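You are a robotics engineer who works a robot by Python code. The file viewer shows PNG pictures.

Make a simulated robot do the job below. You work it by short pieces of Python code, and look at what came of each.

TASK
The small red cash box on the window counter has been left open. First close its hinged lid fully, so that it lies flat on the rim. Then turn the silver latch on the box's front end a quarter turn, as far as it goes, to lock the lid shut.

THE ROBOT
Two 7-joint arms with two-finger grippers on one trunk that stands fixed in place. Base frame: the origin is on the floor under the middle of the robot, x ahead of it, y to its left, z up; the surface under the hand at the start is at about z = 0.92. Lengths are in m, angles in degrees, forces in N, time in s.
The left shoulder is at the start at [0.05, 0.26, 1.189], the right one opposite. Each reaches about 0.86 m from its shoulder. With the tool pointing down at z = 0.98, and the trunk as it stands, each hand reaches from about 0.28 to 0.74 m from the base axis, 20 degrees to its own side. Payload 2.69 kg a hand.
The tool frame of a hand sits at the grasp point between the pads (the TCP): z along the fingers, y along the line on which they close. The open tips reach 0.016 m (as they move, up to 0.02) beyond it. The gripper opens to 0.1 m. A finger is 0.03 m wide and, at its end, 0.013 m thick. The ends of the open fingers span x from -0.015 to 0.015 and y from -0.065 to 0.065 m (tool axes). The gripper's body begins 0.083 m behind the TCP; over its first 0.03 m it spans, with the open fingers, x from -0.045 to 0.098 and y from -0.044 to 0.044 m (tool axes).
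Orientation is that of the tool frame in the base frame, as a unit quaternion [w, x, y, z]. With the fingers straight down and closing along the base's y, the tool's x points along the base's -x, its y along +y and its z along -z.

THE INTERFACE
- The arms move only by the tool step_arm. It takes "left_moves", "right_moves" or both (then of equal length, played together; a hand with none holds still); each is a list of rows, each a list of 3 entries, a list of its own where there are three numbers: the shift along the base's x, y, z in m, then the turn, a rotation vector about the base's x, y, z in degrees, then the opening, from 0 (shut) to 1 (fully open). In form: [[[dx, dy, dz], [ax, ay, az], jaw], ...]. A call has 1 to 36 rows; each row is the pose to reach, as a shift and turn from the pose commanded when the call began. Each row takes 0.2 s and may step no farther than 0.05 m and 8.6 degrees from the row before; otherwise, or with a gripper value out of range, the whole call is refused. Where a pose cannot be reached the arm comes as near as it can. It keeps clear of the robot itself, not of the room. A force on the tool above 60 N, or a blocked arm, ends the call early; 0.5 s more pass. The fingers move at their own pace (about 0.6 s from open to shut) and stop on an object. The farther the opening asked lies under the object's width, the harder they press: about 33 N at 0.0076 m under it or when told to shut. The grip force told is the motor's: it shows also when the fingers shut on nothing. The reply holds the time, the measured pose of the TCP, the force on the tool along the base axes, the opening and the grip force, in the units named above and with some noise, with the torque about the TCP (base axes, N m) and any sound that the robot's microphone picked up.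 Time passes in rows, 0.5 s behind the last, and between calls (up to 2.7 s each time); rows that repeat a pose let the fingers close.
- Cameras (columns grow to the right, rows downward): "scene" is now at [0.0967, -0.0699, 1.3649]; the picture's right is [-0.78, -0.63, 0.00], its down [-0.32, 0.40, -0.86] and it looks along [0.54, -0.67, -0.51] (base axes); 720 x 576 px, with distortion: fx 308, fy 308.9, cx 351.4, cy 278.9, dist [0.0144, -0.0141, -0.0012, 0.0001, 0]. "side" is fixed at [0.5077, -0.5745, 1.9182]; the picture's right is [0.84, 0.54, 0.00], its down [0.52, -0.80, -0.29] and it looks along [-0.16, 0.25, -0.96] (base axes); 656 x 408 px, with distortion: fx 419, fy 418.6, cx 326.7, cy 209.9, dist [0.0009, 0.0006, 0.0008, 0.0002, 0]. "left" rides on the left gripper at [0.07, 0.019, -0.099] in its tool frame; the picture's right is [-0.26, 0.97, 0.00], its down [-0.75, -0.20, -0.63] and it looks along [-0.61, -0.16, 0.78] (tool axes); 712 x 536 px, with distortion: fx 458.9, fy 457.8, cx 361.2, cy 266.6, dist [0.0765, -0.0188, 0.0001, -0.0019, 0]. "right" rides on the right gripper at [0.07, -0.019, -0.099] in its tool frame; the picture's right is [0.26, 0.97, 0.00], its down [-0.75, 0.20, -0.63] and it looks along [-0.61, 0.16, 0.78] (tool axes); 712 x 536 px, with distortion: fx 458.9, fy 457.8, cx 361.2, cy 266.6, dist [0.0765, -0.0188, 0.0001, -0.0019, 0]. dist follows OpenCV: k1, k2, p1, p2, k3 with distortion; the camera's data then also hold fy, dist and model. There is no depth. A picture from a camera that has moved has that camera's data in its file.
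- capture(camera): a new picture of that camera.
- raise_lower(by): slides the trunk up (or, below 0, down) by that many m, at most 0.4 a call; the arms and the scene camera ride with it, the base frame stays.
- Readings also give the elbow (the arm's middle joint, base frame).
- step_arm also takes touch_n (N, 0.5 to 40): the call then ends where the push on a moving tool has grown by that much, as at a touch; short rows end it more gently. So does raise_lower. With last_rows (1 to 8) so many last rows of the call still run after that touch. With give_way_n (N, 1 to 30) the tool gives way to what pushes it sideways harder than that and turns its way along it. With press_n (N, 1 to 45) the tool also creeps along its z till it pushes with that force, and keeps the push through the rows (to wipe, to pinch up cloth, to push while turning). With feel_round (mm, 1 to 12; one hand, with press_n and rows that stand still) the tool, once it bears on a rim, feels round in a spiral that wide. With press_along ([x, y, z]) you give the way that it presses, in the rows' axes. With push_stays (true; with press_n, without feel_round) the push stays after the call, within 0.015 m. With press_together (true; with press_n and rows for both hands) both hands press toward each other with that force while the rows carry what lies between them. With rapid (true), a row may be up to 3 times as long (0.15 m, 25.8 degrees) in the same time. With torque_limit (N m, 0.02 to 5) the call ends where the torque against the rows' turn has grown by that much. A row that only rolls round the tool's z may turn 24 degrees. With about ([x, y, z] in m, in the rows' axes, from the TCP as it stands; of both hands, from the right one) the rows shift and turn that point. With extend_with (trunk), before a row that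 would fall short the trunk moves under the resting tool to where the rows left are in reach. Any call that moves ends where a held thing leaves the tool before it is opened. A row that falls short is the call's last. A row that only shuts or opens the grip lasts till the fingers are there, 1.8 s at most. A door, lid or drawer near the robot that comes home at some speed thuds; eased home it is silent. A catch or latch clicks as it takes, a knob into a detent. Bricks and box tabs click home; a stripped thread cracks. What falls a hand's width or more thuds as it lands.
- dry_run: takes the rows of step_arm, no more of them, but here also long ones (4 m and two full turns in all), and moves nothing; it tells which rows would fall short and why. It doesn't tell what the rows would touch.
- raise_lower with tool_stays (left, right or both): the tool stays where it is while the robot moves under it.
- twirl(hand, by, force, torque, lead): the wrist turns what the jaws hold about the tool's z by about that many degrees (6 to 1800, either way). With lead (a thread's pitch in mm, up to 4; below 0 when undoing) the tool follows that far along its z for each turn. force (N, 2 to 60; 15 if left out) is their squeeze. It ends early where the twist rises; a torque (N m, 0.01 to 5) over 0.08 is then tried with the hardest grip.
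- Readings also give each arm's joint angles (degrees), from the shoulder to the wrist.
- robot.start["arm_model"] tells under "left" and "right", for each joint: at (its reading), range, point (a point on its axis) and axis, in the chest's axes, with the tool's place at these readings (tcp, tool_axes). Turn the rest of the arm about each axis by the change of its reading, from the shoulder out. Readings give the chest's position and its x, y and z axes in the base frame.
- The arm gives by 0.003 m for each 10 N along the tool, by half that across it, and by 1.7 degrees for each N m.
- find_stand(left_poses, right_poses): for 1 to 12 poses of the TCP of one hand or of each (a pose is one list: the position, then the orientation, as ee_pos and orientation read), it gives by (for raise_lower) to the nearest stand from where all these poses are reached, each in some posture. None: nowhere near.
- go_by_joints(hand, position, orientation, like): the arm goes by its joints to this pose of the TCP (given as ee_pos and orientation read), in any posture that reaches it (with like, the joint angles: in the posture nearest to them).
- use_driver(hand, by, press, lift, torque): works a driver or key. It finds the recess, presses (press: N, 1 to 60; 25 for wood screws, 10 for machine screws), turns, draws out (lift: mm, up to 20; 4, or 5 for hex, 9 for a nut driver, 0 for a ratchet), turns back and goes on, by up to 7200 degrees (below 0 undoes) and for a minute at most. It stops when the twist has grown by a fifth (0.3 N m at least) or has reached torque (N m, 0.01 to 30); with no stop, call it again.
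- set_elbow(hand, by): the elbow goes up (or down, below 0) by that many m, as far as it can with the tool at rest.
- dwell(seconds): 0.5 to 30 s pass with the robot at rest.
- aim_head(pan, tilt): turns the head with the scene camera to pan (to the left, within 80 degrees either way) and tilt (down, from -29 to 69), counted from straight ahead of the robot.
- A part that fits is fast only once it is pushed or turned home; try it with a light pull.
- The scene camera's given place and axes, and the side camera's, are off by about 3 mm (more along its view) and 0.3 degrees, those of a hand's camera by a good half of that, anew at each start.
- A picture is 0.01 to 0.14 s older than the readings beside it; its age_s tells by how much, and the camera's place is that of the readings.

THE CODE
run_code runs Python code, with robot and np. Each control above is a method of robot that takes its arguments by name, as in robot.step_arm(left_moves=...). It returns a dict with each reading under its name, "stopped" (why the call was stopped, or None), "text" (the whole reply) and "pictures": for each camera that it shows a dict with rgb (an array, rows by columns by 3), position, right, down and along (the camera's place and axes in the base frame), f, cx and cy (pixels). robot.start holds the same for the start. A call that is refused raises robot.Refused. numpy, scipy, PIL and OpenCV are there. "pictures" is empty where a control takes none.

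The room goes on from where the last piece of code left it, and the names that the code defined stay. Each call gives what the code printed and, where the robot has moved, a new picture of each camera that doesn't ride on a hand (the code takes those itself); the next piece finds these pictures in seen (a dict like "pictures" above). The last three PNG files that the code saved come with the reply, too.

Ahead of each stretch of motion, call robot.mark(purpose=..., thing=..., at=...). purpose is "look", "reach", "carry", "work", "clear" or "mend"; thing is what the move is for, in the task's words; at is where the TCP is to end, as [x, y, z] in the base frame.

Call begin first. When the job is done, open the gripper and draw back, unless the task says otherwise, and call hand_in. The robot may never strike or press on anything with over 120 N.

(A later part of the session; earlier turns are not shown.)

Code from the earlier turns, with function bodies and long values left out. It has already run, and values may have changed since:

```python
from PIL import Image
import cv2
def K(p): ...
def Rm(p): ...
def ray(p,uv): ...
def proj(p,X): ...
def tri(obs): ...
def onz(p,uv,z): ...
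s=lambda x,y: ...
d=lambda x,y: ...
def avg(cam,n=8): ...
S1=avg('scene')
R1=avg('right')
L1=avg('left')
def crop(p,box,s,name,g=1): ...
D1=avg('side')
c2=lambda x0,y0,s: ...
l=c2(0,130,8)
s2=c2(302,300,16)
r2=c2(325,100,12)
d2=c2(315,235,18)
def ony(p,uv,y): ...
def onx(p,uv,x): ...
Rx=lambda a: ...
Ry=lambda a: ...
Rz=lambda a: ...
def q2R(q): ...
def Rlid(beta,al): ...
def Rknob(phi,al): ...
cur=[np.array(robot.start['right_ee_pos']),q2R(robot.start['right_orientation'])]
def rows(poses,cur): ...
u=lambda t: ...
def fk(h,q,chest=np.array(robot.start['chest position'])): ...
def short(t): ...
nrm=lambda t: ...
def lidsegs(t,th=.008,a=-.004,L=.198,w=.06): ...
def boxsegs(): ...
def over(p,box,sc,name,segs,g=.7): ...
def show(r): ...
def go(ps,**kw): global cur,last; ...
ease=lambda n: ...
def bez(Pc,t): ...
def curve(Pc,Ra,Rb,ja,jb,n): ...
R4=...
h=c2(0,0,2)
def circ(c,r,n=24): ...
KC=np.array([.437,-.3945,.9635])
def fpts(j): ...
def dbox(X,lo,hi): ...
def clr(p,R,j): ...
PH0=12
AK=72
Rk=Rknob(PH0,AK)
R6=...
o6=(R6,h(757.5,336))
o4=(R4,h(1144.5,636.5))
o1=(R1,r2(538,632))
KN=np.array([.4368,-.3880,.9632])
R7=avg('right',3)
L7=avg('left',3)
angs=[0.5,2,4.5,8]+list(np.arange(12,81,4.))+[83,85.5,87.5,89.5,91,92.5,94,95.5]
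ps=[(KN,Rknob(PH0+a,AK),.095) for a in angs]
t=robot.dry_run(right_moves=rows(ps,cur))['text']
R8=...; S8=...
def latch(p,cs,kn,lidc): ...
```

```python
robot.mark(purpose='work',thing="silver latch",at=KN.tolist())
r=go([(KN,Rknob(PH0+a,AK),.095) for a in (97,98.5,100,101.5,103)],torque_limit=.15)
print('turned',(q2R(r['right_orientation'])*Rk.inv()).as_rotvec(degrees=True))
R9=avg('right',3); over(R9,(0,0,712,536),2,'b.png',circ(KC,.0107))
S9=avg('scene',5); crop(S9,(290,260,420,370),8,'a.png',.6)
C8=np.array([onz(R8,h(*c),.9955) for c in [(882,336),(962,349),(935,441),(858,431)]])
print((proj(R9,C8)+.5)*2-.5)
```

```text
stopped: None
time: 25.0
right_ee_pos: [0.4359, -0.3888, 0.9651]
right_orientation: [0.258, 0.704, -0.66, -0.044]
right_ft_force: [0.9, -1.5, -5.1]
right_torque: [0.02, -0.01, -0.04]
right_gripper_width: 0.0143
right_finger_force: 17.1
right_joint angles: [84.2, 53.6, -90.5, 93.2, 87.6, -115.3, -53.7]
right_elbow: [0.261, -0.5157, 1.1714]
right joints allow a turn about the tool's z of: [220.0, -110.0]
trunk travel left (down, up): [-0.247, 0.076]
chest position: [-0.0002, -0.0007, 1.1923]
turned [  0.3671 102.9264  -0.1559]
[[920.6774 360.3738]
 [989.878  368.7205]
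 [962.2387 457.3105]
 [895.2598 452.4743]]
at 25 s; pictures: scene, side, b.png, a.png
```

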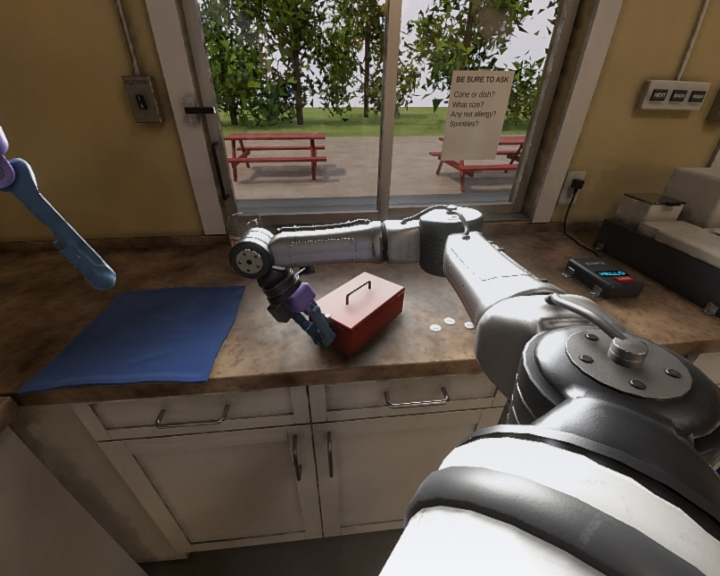

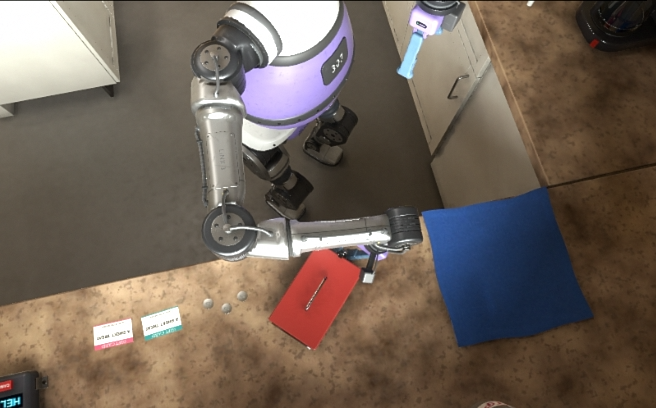

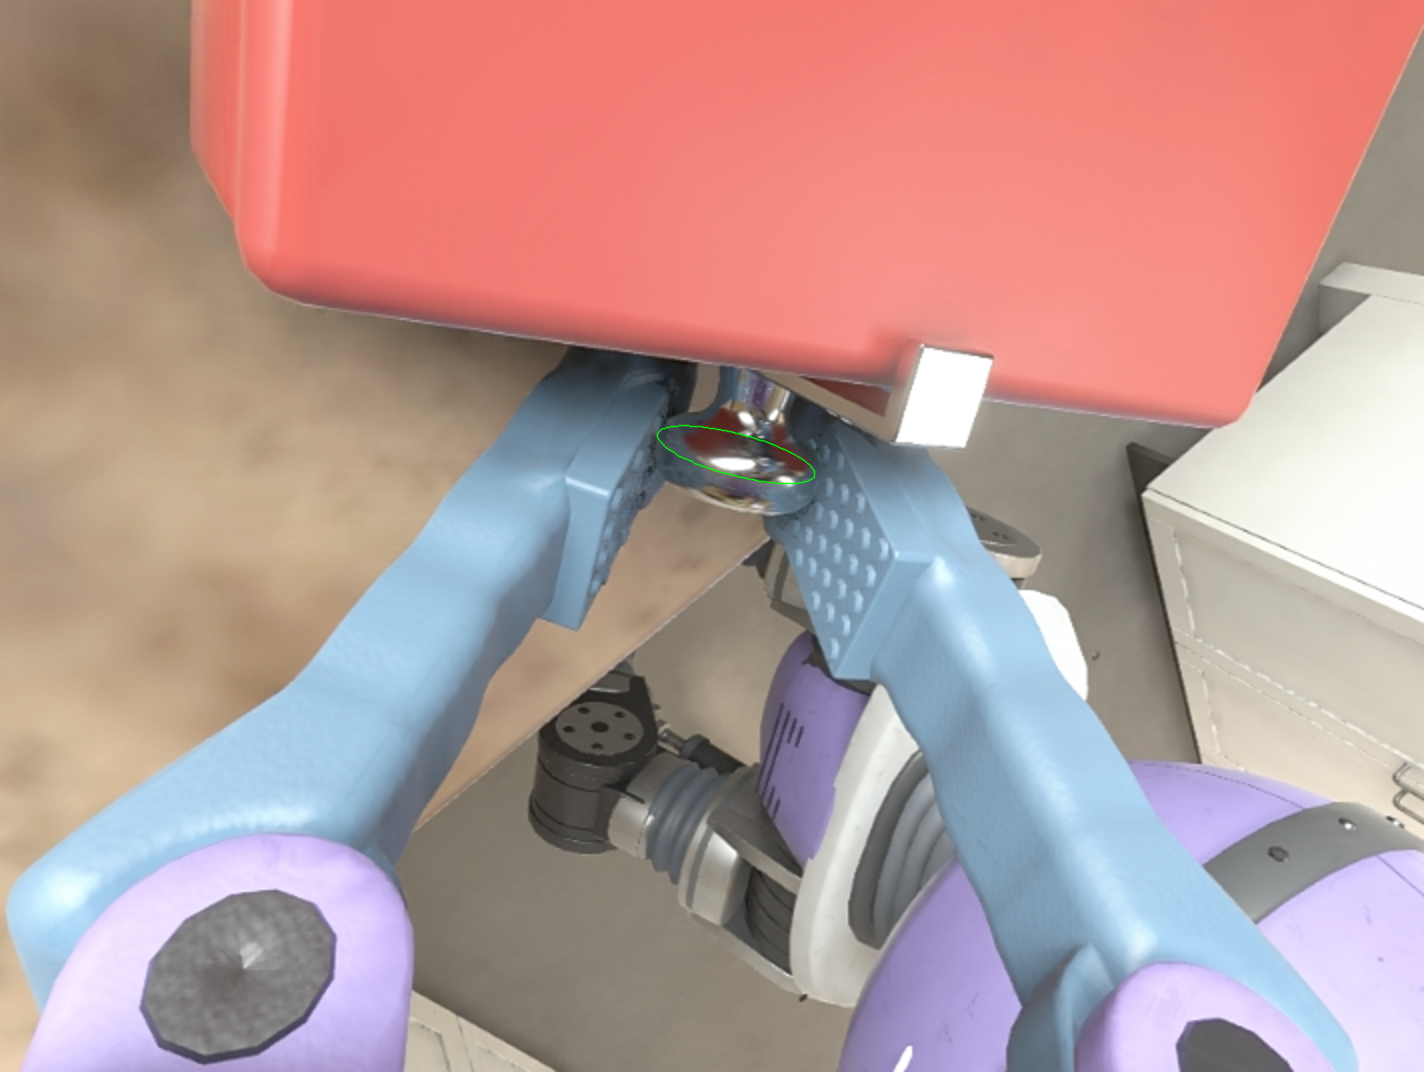

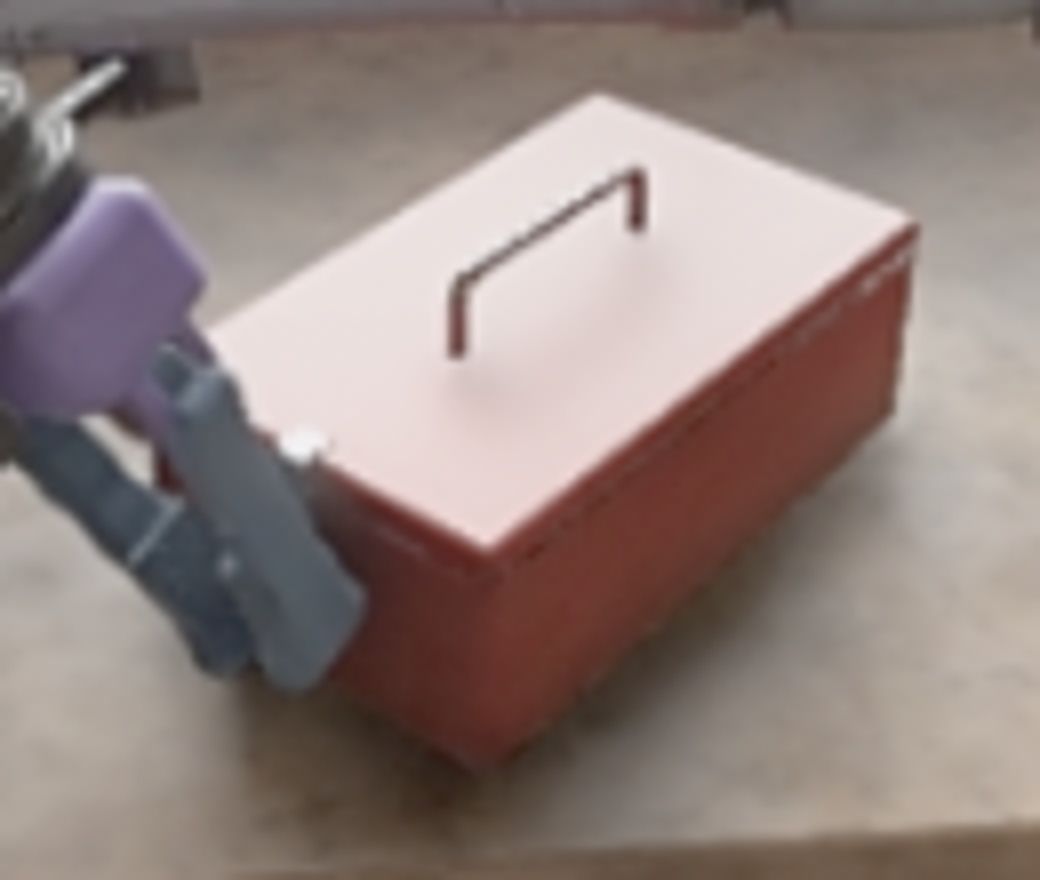

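```python
end=KN+np.array([.03,.055,.13])
Rc=cur[1]
ps=[(KN+[0,0,-.001],Rc,.2),(KN+[0,0,-.001],Rc,.3),(KN+[0,.001,0],Rc,.33)]
ps+=curve([ps[-1][0],KN+[.018,.04,.04],end],Rc,Rknob(98,AK),.33,.7,8)
for p in ps: print(clr(*p))
t=robot.dry_run(right_moves=rows(ps,cur))['text'];print(t)
if 'every row' in t:
    robot.mark(purpose='clear',thing="silver latch",at=end.tolist())
    r=go(ps)
    RA=avg('right',3); crop(RA,(0,0,712,536),2,'b.png',.8)
    LA=avg('left',5); crop(LA,(0,130,90,290),6,'c.png',.7)
    SA=avg('scene',8); crop(SA,(295,260,415,370),9,'a.png',.6)
```

```text
[ -1.1   3.9  10.5  -1.1   9.9 476.3]
[  3.9   3.9   9.8  -1.1   7.8 476.3]
[  5.7   4.9  10.3  -0.1   8.2 476. ]
[  7.   10.3  13.7   5.3  14.  473.4]
[  9.3  18.8  18.8  15.   24.8 469.2]
[ 21.1  28.4  28.4  31.9  40.6 464.4]
[ 40.7  39.4  37.9  52.6  60.9 459.9]
[ 63.3  57.4  52.5  75.2  84.3 456.5]
[ 85.7  78.5  72.1  97.2 108.  454.7]
[104.6  97.9  90.8 115.8 128.7 454.3]
[116.7 110.6 103.2 127.7 142.  454.6]
every row is in reach
stopped: None
time: 28.6
right_ee_pos: [0.4683, -0.3333, 1.0939]
right_orientation: [0.159, 0.703, -0.69, 0.062]
right_ft_force: [0.4, -0.4, 0.1]
right_torque: [-0.03, -0.04, 0.0]
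right_gripper_width: 0.0705
right_finger_force: 0.0
right_joint angles: [119.1, 47.1, -112.6, 98.2, 102.2, -105.4, -45.2]
right_elbow: [0.2636, -0.4906, 1.296]
right joints allow a turn about the tool's z of: [220.0, -120.0]
trunk travel left (down, up): [-0.247, 0.076]
chest position: [-0.0006, 0.0004, 1.1899]
at 29 s; pictures: scene, side, b.png, c.png, a.png
```

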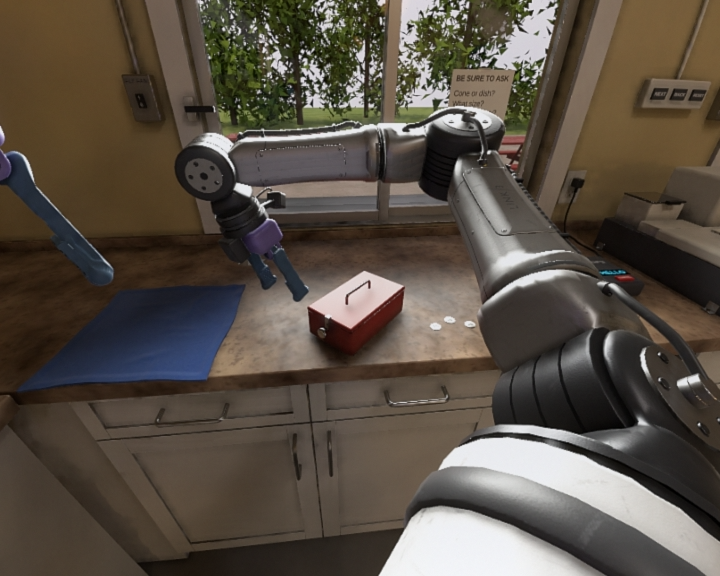

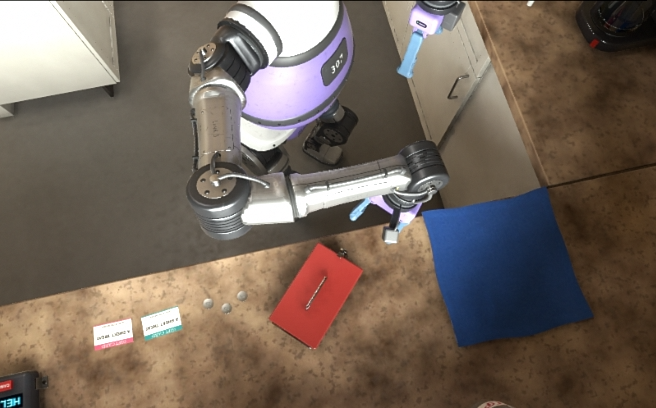

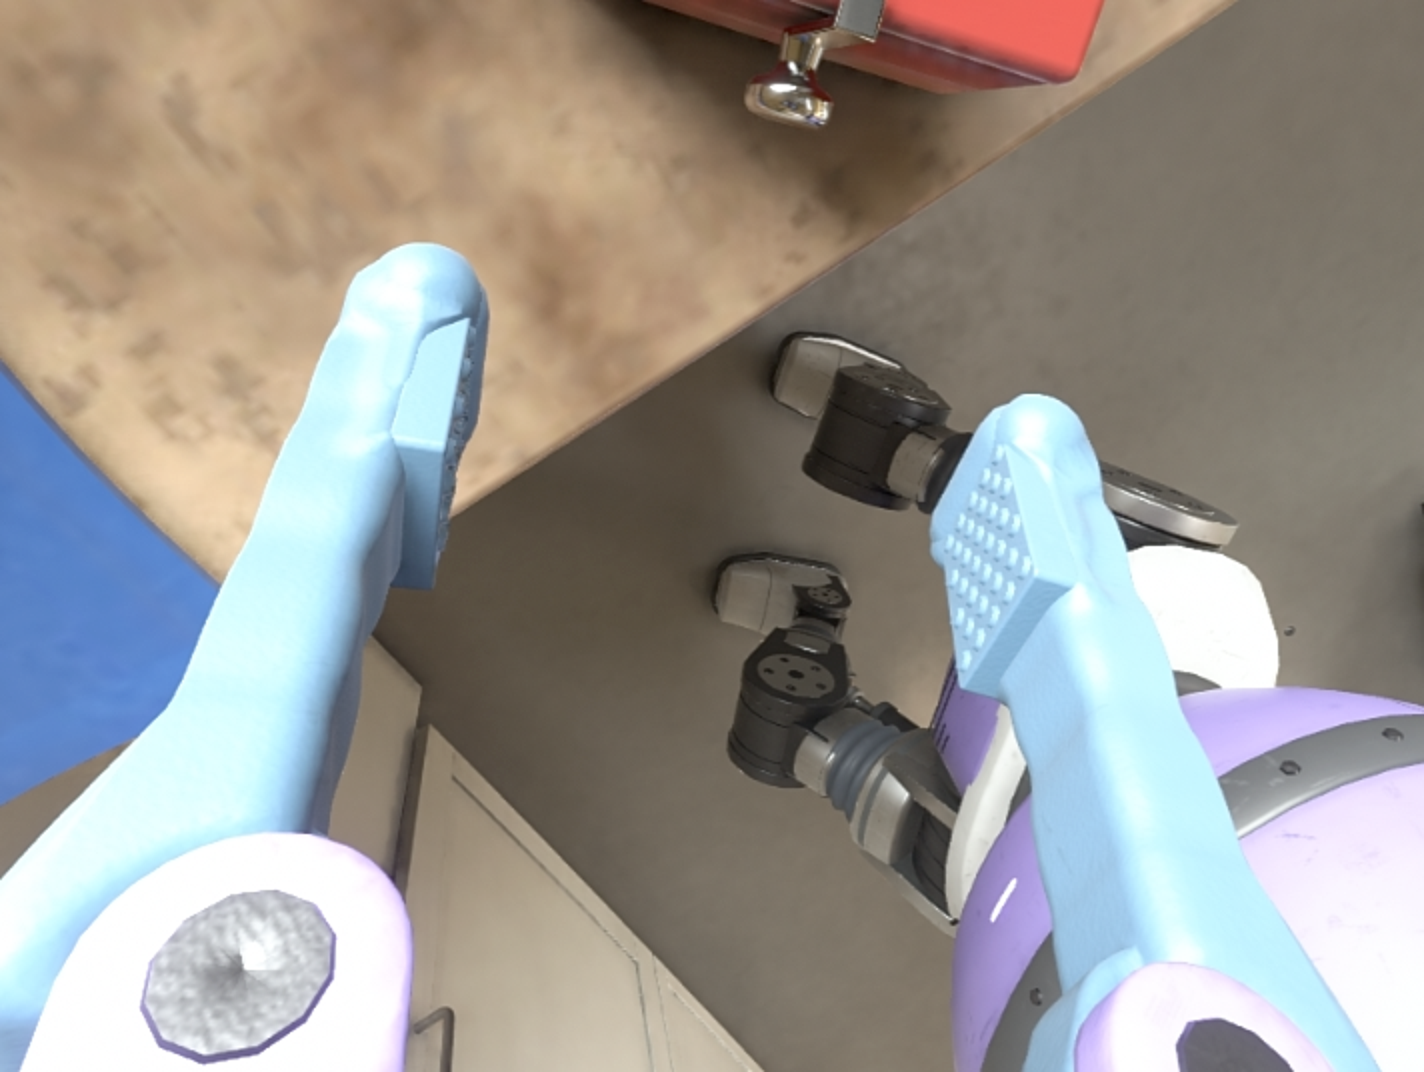

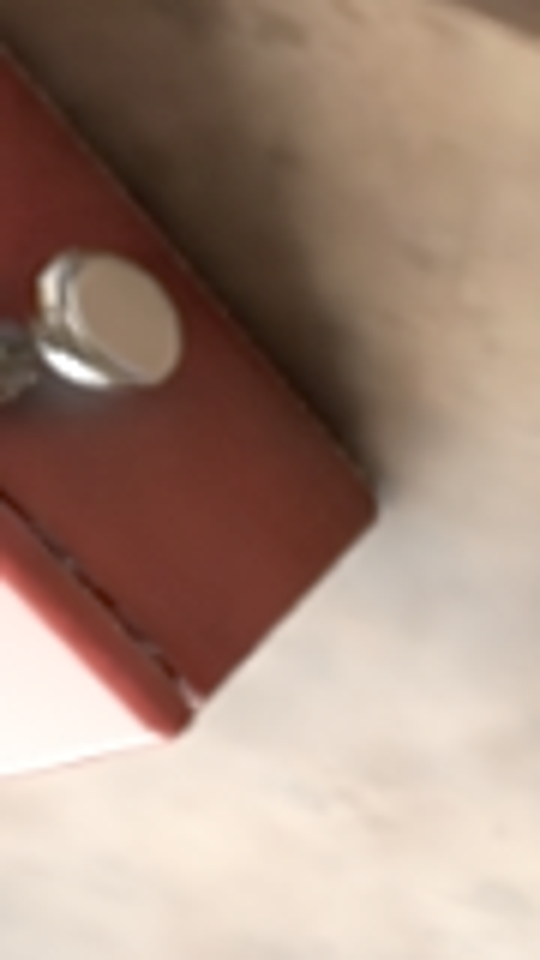

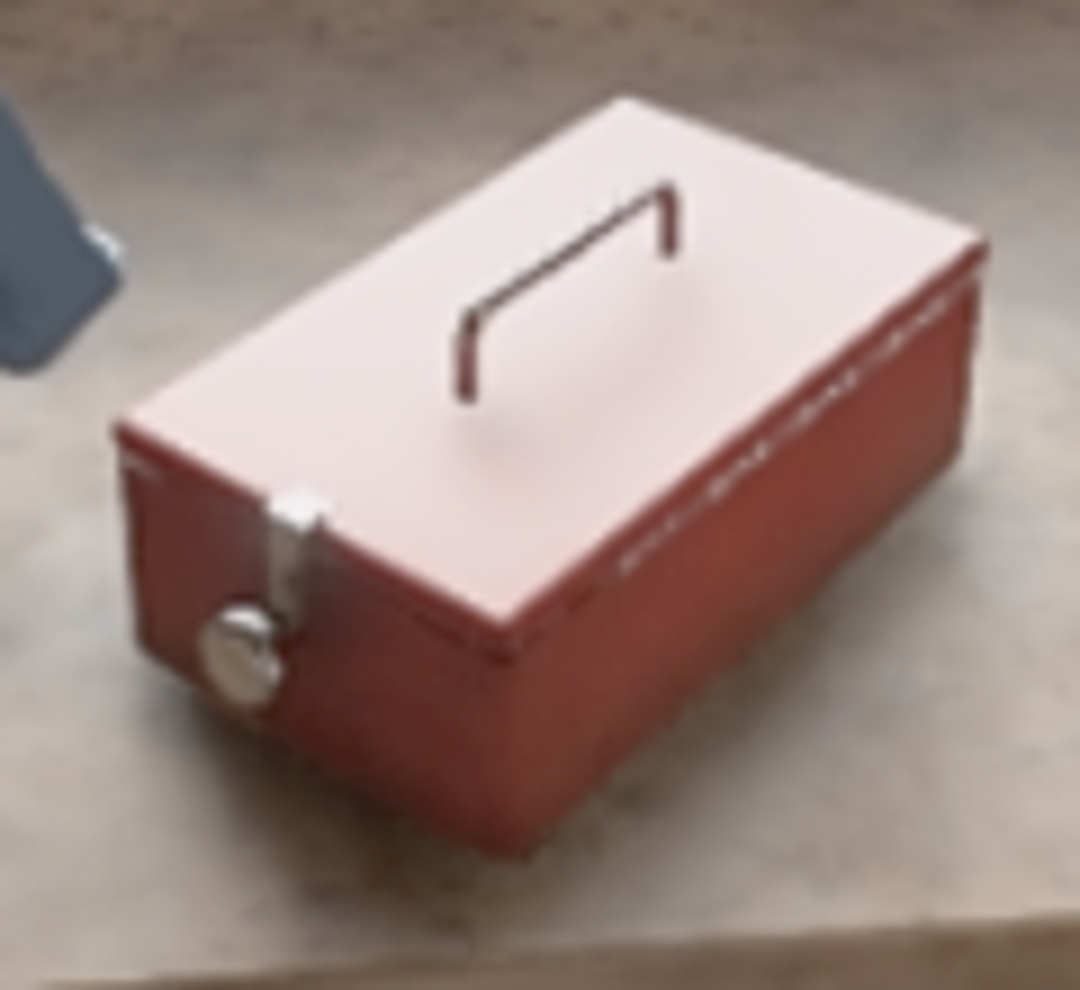

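```python
s3=c2(295,260,9)
k,e=tri([(RA,h(789,101)),(SA,s3(243,655))]);print(k,e)
m,e=tri([(RA,h(855,33)),(SA,s3(283,522))]);print(m,e)
print('angle',np.degrees(np.arctan2(m[2]-k[2],k[0]-m[0])))
```

```text
[ 0.436  -0.3926  0.9636] [array([ 1.9, -1.9]), array([-0.6,  0.3])]
[ 0.4339 -0.4053  0.9935] [array([ 1.8, -1.8]), array([-0.5,  0.2])]
angle 85.94976765411786
at 29 s; pictures: none, as the robot has not moved
```

```python
RB=avg('right',8)
crop(RB,(360,0,460,75),12,'a.png',.8)
crop(R6,(330,95,480,200),8,'b.png',.8)
crop(R9,(320,150,510,270),7,'c.png',1)
for p in (R4,R6,R8,R9,RA,RB): print(p['position'],p['along'])
```

```text
[ 0.3185 -0.405   1.0446] [ 0.9794 -0.0705 -0.1891]
[ 0.3156 -0.4109  1.0085] [ 0.8729  0.3403 -0.3494]
[ 0.4898 -0.4242  1.0689] [-0.4324  0.3411 -0.8347]
[ 0.503  -0.4256  1.0606] [-0.5353  0.3409 -0.7727]
[ 0.5029 -0.369   1.205 ] [-0.29    0.3407 -0.8944]
[ 0.5029 -0.369   1.205 ] [-0.29    0.3407 -0.8944]
at 29 s; pictures: a.png, b.png, c.png
```

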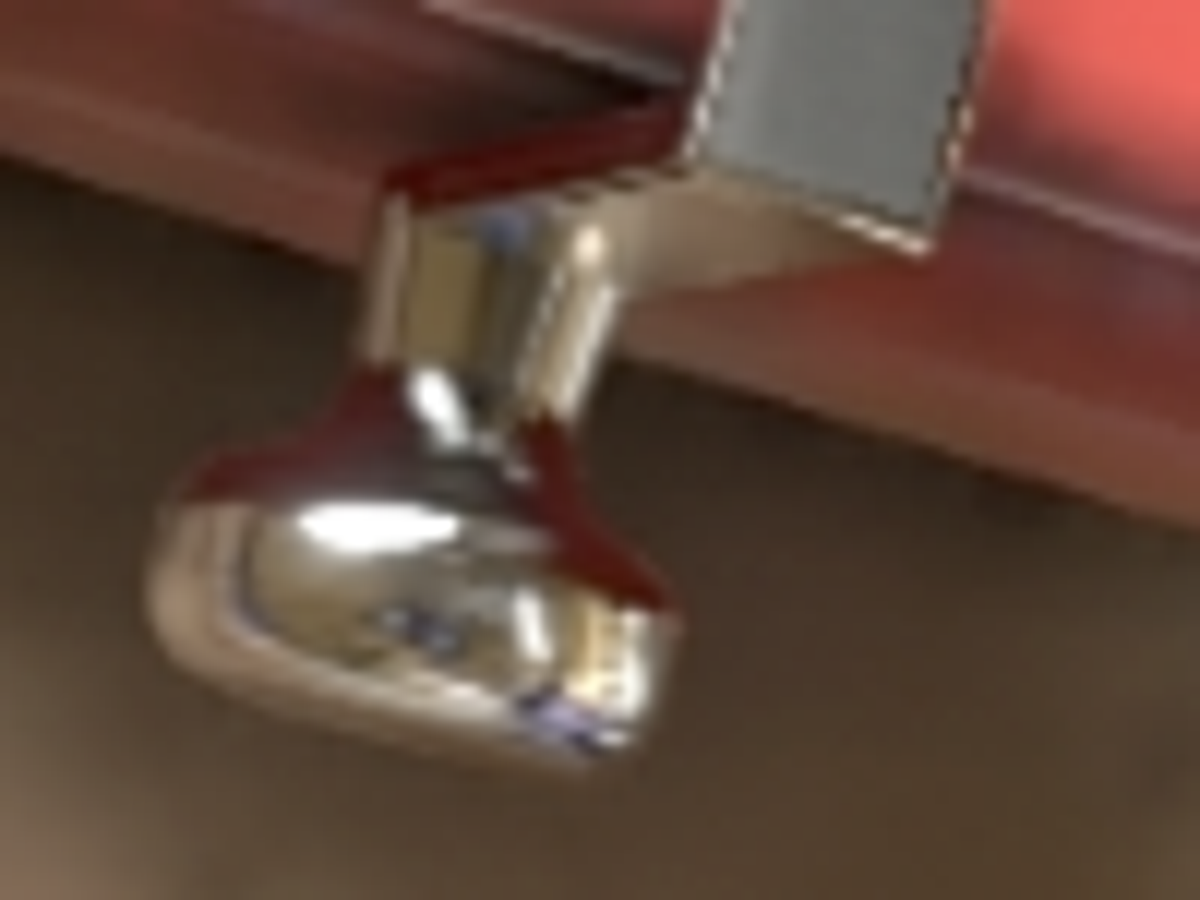

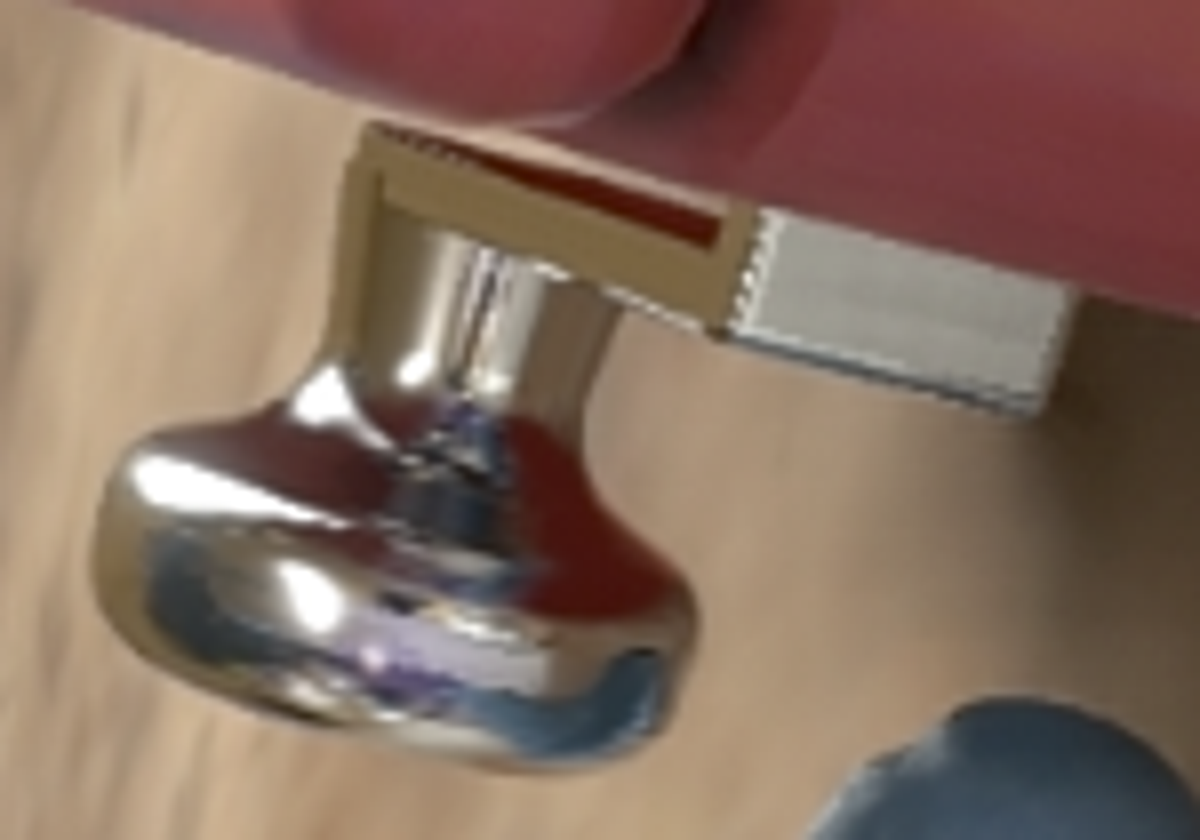

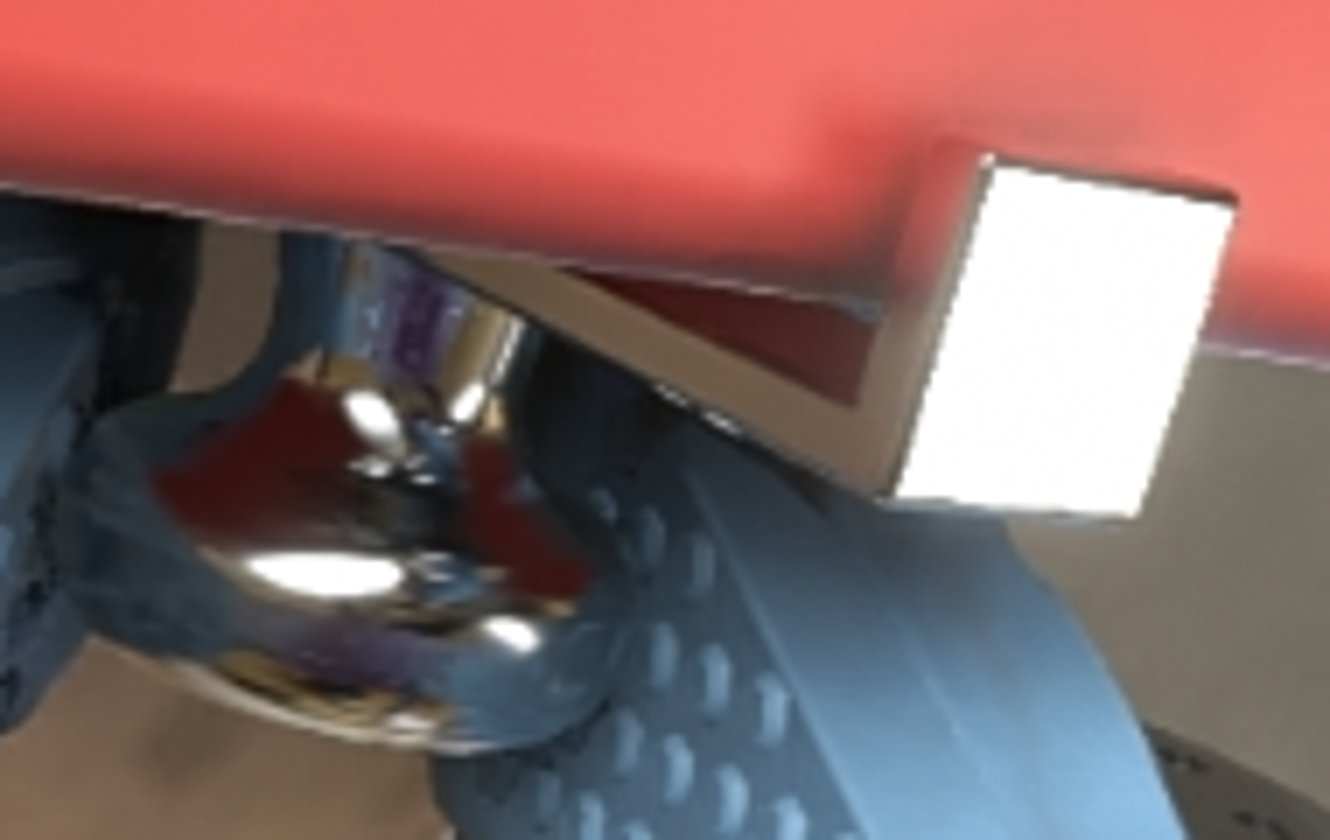

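```python
a6=c2(330,95,8);aB=c2(360,0,12);a9=c2(320,150,7);a4=c2(420,150,4)
for p,f,kk,ee in ((R6,a6,(395,585),(880,375)),(R4,a4,(608,675),(937,456))):
    k=onz(p,f(*kk),.9633);e=onz(p,f(*ee),.9633);print('start',k,e,e-k)
for n,p,f,kk,ee in (('R8',R8,a9,(345,548),(890,483)),('R9',R9,a9,(350,570),(1012,510)),('RB',RB,aB,(412,605),(810,207))):
    k=onz(p,f(*kk),.9633)
    for rad in (.030,.031,.032):
        e=onz(p,f(*ee),.9633+rad);print(n,rad,e-k,round(np.degrees(np.arctan2(rad,k[0]-e[0])),1))
k=onz(SA,s3(243,655),.9633)
def armsegs(k,ang,rad=.031):
    R=Ry(ang);C=[k+R.apply([-a,-.0135,b]) for a,b in ((0,-.0047),(rad,-.0047),(rad,.0047),(0,.0047))]
    return [(C[i],C[i+1]) for i in range(3)]+circ(k,.0107)
over(SA,(310,305,345,345),24,'a.png',armsegs(k,90),.6)
over(SA,(310,305,345,345),24,'b.png',armsegs(k,83),.6)
```

```text
start [ 0.4351 -0.3938  0.9633] [ 0.4048 -0.4059  0.9633] [-0.0303 -0.0121  0.    ]
start [ 0.4365 -0.3947  0.9633] [ 0.4064 -0.4073  0.9633] [-0.0301 -0.0127  0.    ]
R8 0.03 [-0.0013 -0.013   0.03  ] 87.5
R8 0.031 [-0.0006 -0.0133  0.031 ] 88.9
R8 0.032 [ 0.0002 -0.0135  0.032 ] 90.3
R9 0.03 [-0.0018 -0.0134  0.03  ] 86.6
R9 0.031 [-0.0008 -0.0137  0.031 ] 88.6
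R9 0.032 [ 0.0003 -0.014   0.032 ] 90.5
RB 0.03 [-0.0024 -0.0126  0.03  ] 85.4
RB 0.031 [-0.0021 -0.0124  0.031 ] 86.2
RB 0.032 [-0.0018 -0.0123  0.032 ] 86.8
at 29 s; pictures: a.png, b.png
```

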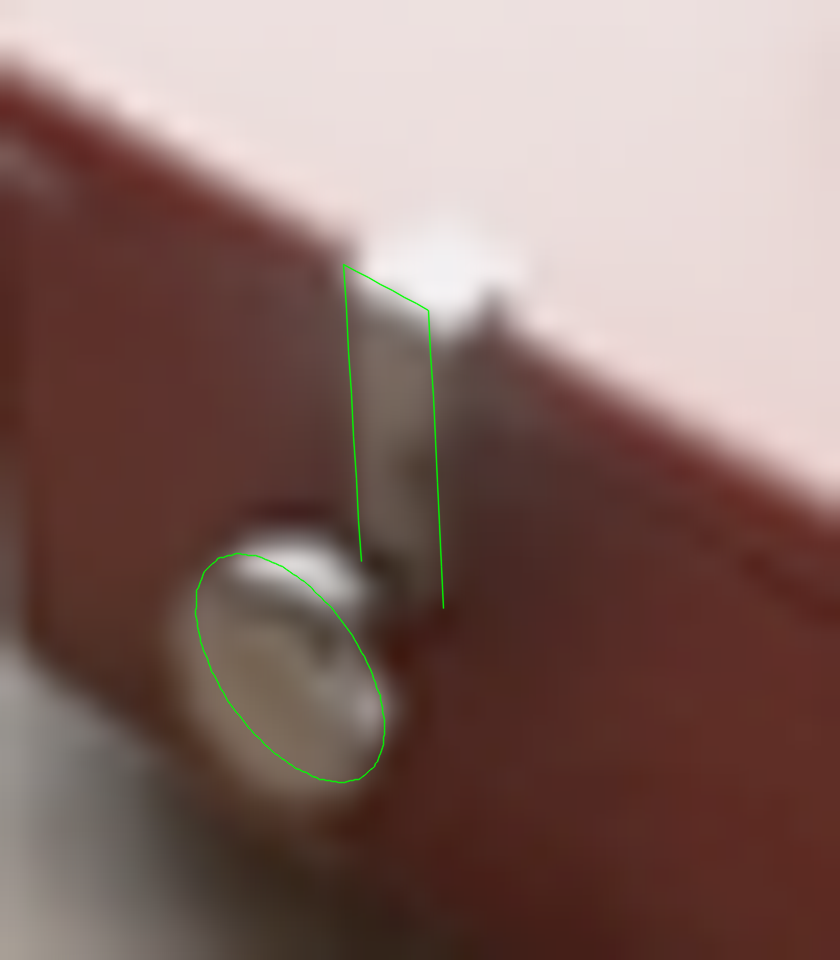

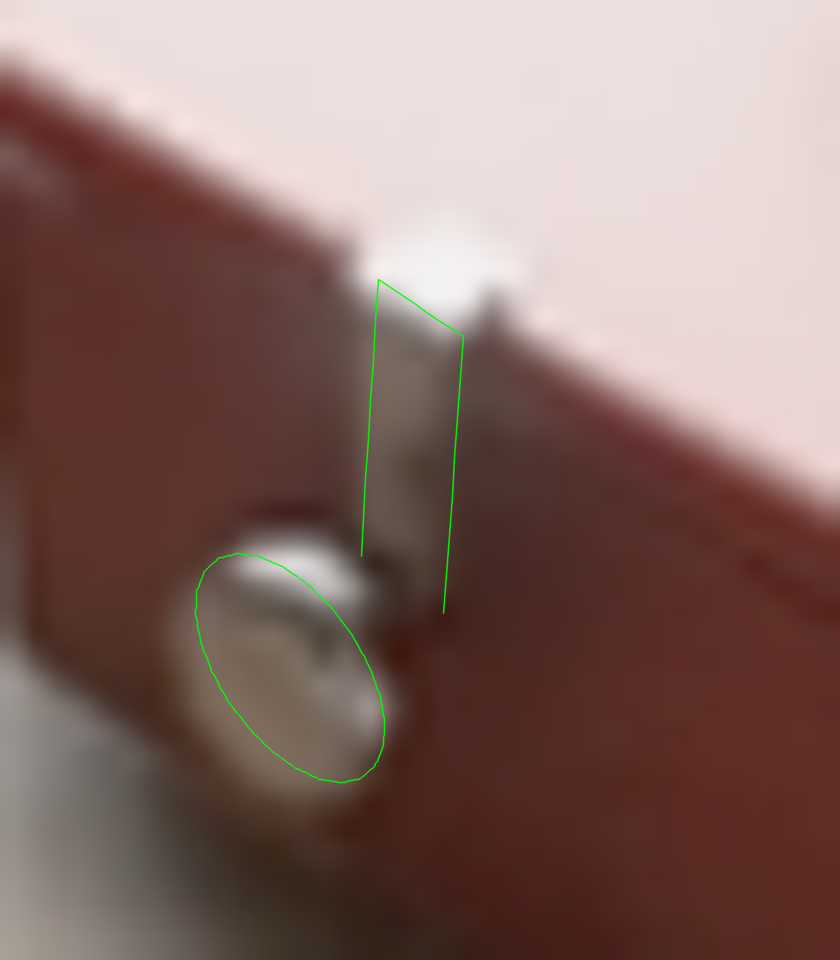

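```python
SB=avg('scene',16)
def rect(p,z,xs=(.36,.51),ys=(-.45,-.38),res=.000125,g=.7):
    X,Y=np.meshgrid(np.arange(xs[1],xs[0],-res),np.arange(ys[0],ys[1],res))
    c=(np.c_[X.ravel(),Y.ravel(),np.full(X.size,z)]-p['position'])@Rm(p).T
    x,y=c[:,0]/c[:,2],c[:,1]/c[:,2];k1,k2,p1,p2,_=p['dist'];r2_=x*x+y*y;f=1+k1*r2_+k2*r2_**2
    U=p['f']*(x*f+2*p1*x*y+p2*(r2_+2*x*x))+p['cx'];V=p['fy']*(y*f+p1*(r2_+2*y*y)+2*p2*x*y)+p['cy']
    im=cv2.remap(p['rgb'],U.reshape(X.shape).astype('f4'),V.reshape(X.shape).astype('f4'),cv2.INTER_CUBIC)
    return (255*(im/255.)**g).astype(np.uint8)
Image.fromarray(np.vstack([rect(p,.9935,ys=(-.44,-.39),g=1.3) for p in (S8,S9,SB)])).save('a.png')
Image.fromarray(np.vstack([rect(p,.9935,ys=(-.43,-.38),g=1) for p in (R8,R9,RB)])).save('b.png')
Image.fromarray(np.vstack([rect(p,.9633,ys=(-.425,-.375),g=1) for p in (R8,R9,RB)])).save('c.png')
```

```text
at 29 s; pictures: a.png, b.png, c.png
```

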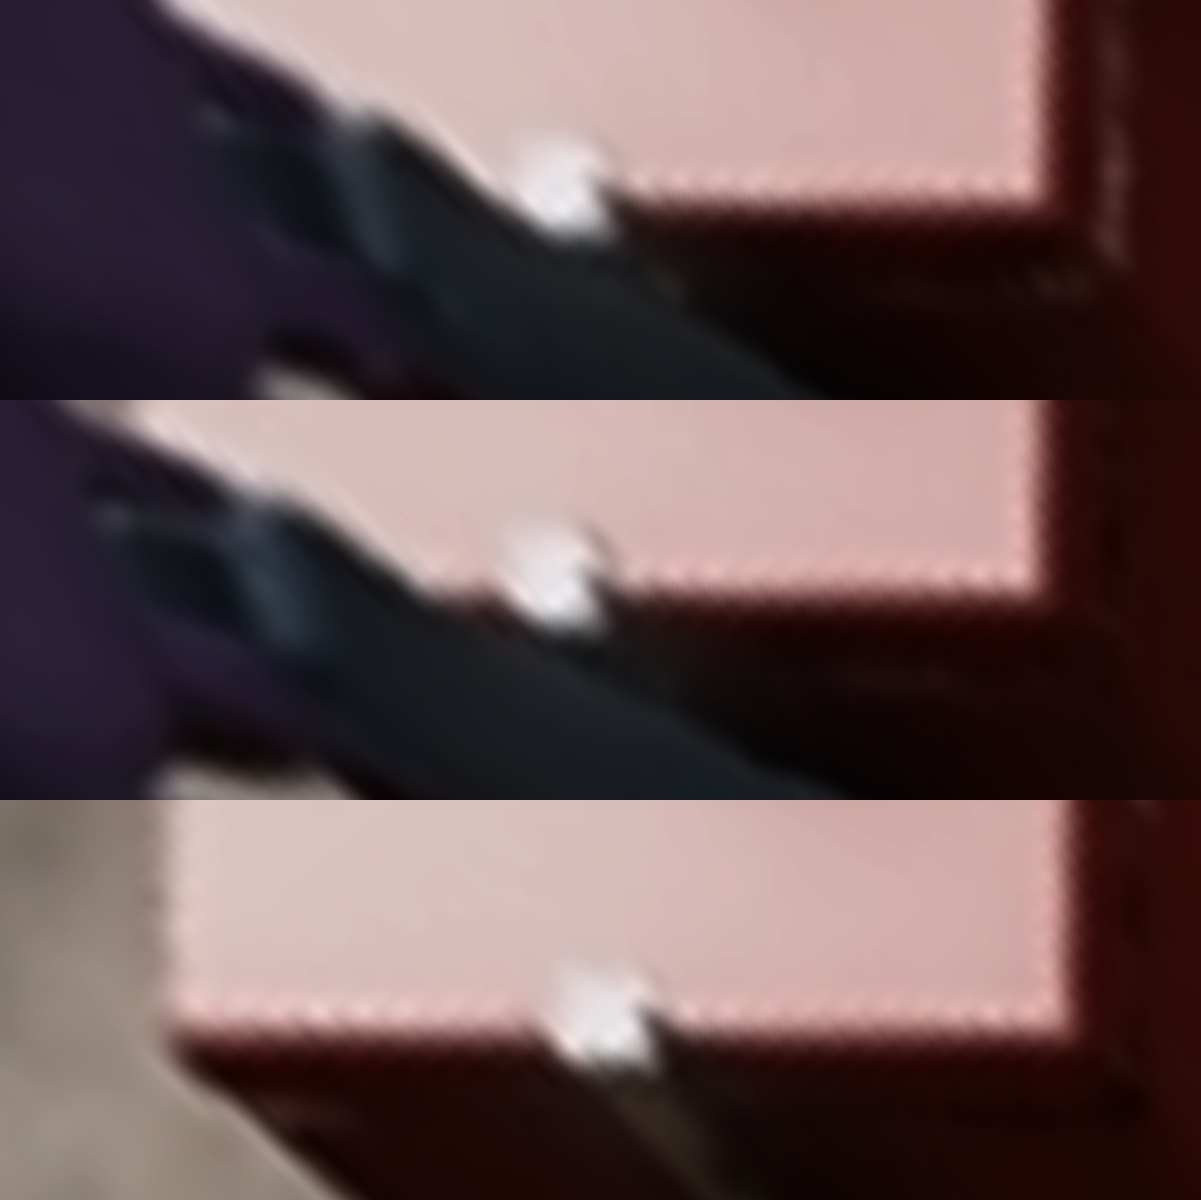

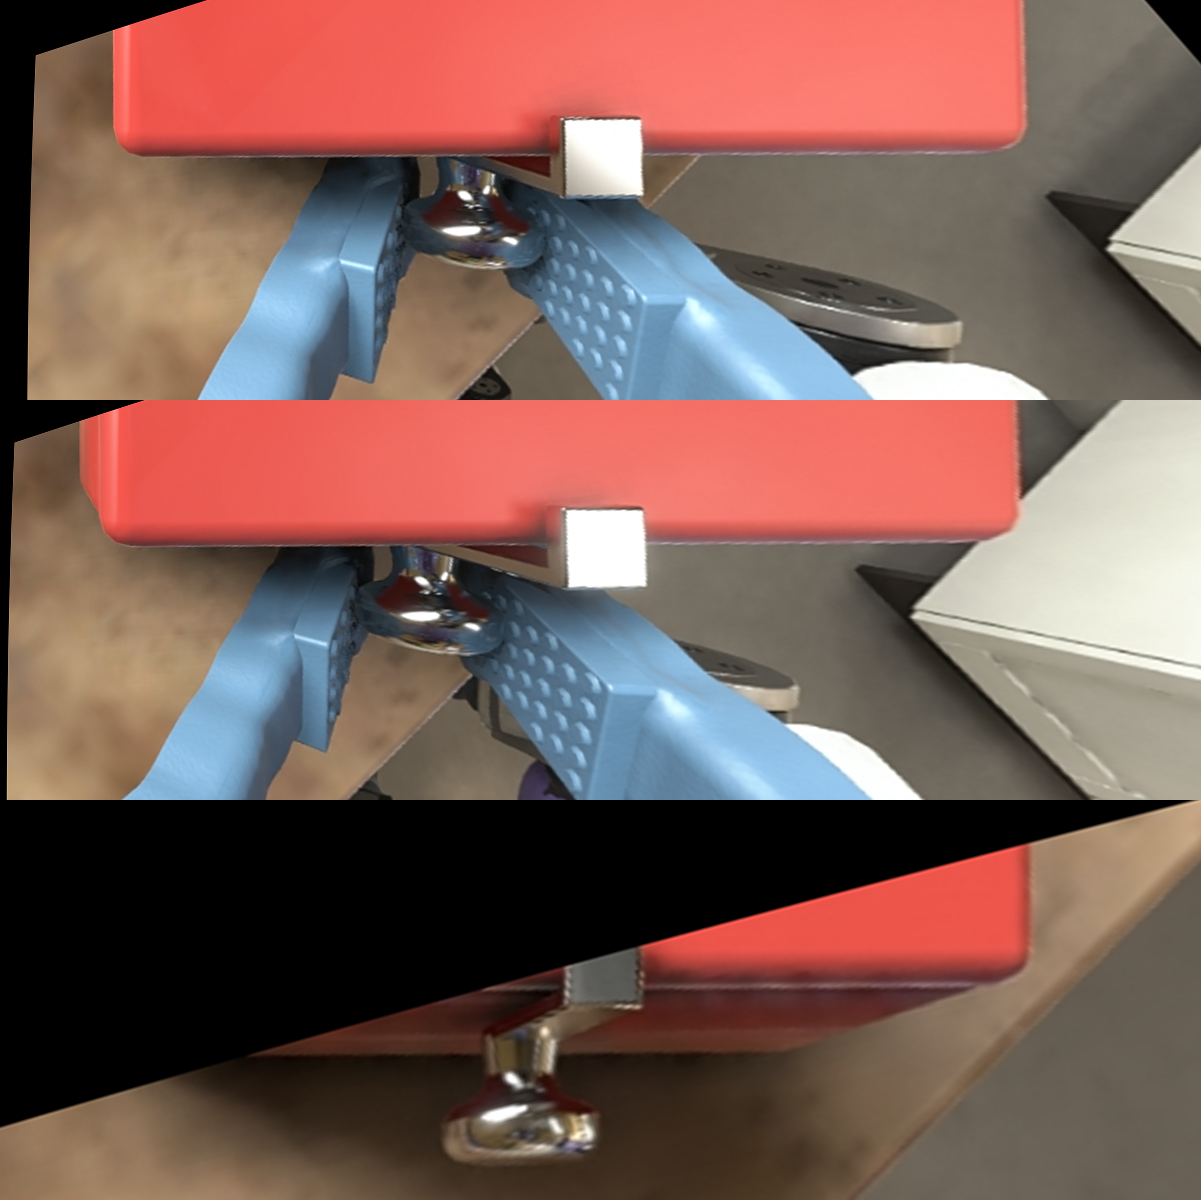

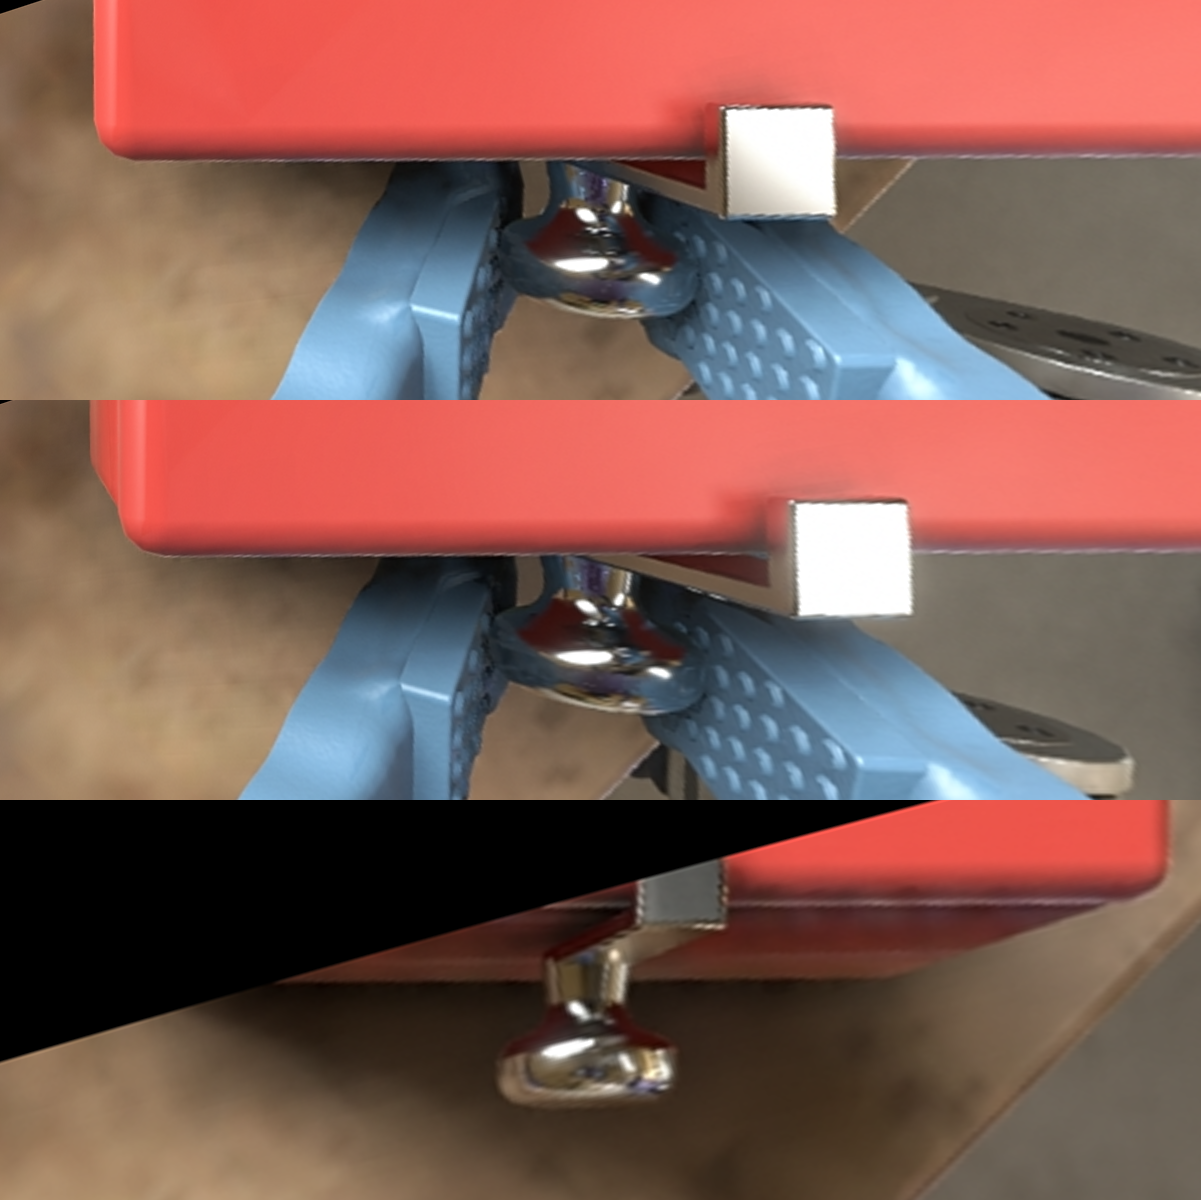

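```python
print(onz(L1,l(170,438),.9633),onz(LA,c2(0,130,6)(128,320),.9633))
K2=np.array([.436,-.3875,.9635]); Ra=Rknob(81,AK)
ps=curve([cur[0],K2+[-.004,.014,.045],K2],cur[1],Ra,.7,.31,9)+[(K2,Ra,.21),(K2,Ra,.125),(K2,Ra,.125)]
pt=[(K2,Rknob(a,AK),.125) for a in (82.5,85,87.5,90,91.5,92.5)]
for p in ps: print(clr(*p))
t=robot.dry_run(right_moves=rows(ps+pt,cur))['text'];print(t)
if 'every row' in t:
    robot.mark(purpose='mend',thing="silver latch",at=K2.tolist())
    r=go(ps)
    RC=avg('right',2)
    if not r['stopped'] and np.linalg.norm(r['right_ft_force'])<8:
        r=go(pt,torque_limit=.15)
    RD=avg('right',3)
    Image.fromarray(np.vstack([rect(p,.9943,ys=(-.43,-.38),g=1) for p in (R8,RC,RD)])).save('b.png')
    Image.fromarray(np.vstack([rect(p,.9633,ys=(-.425,-.375),g=1) for p in (R8,RC,RD)])).save('c.png')
```

```text
[ 0.434  -0.3866  0.9633] [ 0.4327 -0.3855  0.9633]
[105.   99.7  92.3 115.6 132.8 445.2]
[ 87.   83.1  75.8  97.1 118.4 431.3]
[ 65.9  63.8  56.9  74.9 101.1 415.5]
[ 44.7  44.2  37.9  52.   82.9 400.1]
[ 25.8  25.1  21.6  30.2  63.3 386.9]
[ 12.2  14.5  14.5  12.1  45.3 376.7]
[  7.5   9.5  12.8   4.5  30.9 369.5]
[  5.4   6.2  12.3   2.7  20.6 365. ]
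[  3.8   4.4  12.2   2.8  14.6 362.7]
[ -1.2   4.4  12.5   2.4  15.4 362.7]
[ -5.4   4.4  12.7   2.1  16.1 362.7]
[ -5.4   4.4  12.7   2.1  16.1 362.7]
every row is in reach
stopped: None
time: 32.4
right_ee_pos: [0.436, -0.3883, 0.9659]
right_orientation: [-0.056, -0.685, 0.707, -0.165]
right_ft_force: [0.1, -0.9, 0.6]
right_mean force: [-0.49, 0.14, -0.1]
right_torque: [0.0, -0.04, -0.01]
right_gripper_width: 0.0153
right_finger_force: 9.1
right_joint angles: [111.6, 65.5, -121.1, 119.1, 74.2, -85.1, -34.3]
right_elbow: [0.1945, -0.5548, 1.2348]
right joints allow a turn about the tool's z of: [210.0, -140.0]
trunk travel left (down, up): [-0.247, 0.076]
chest position: [0.0003, -0.0021, 1.1877]
stopped: None
time: 34.1
right_ee_pos: [0.4357, -0.388, 0.9657]
right_orientation: [0.123, 0.7, -0.697, 0.097]
right_ft_force: [0.9, -1.4, -0.2]
right_torque: [0.01, -0.03, 0.02]
right_gripper_width: 0.0154
right_finger_force: 8.4
right_joint angles: [110.2, 60.7, -120.1, 111.3, 84.4, -90.0, -41.5]
right_elbow: [0.2205, -0.5378, 1.2374]
right joints allow a turn about the tool's z of: [210.0, -130.0]
trunk travel left (down, up): [-0.247, 0.076]
chest position: [0.0003, -0.0021, 1.1877]
at 34 s; pictures: scene, side, b.png, c.png
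```

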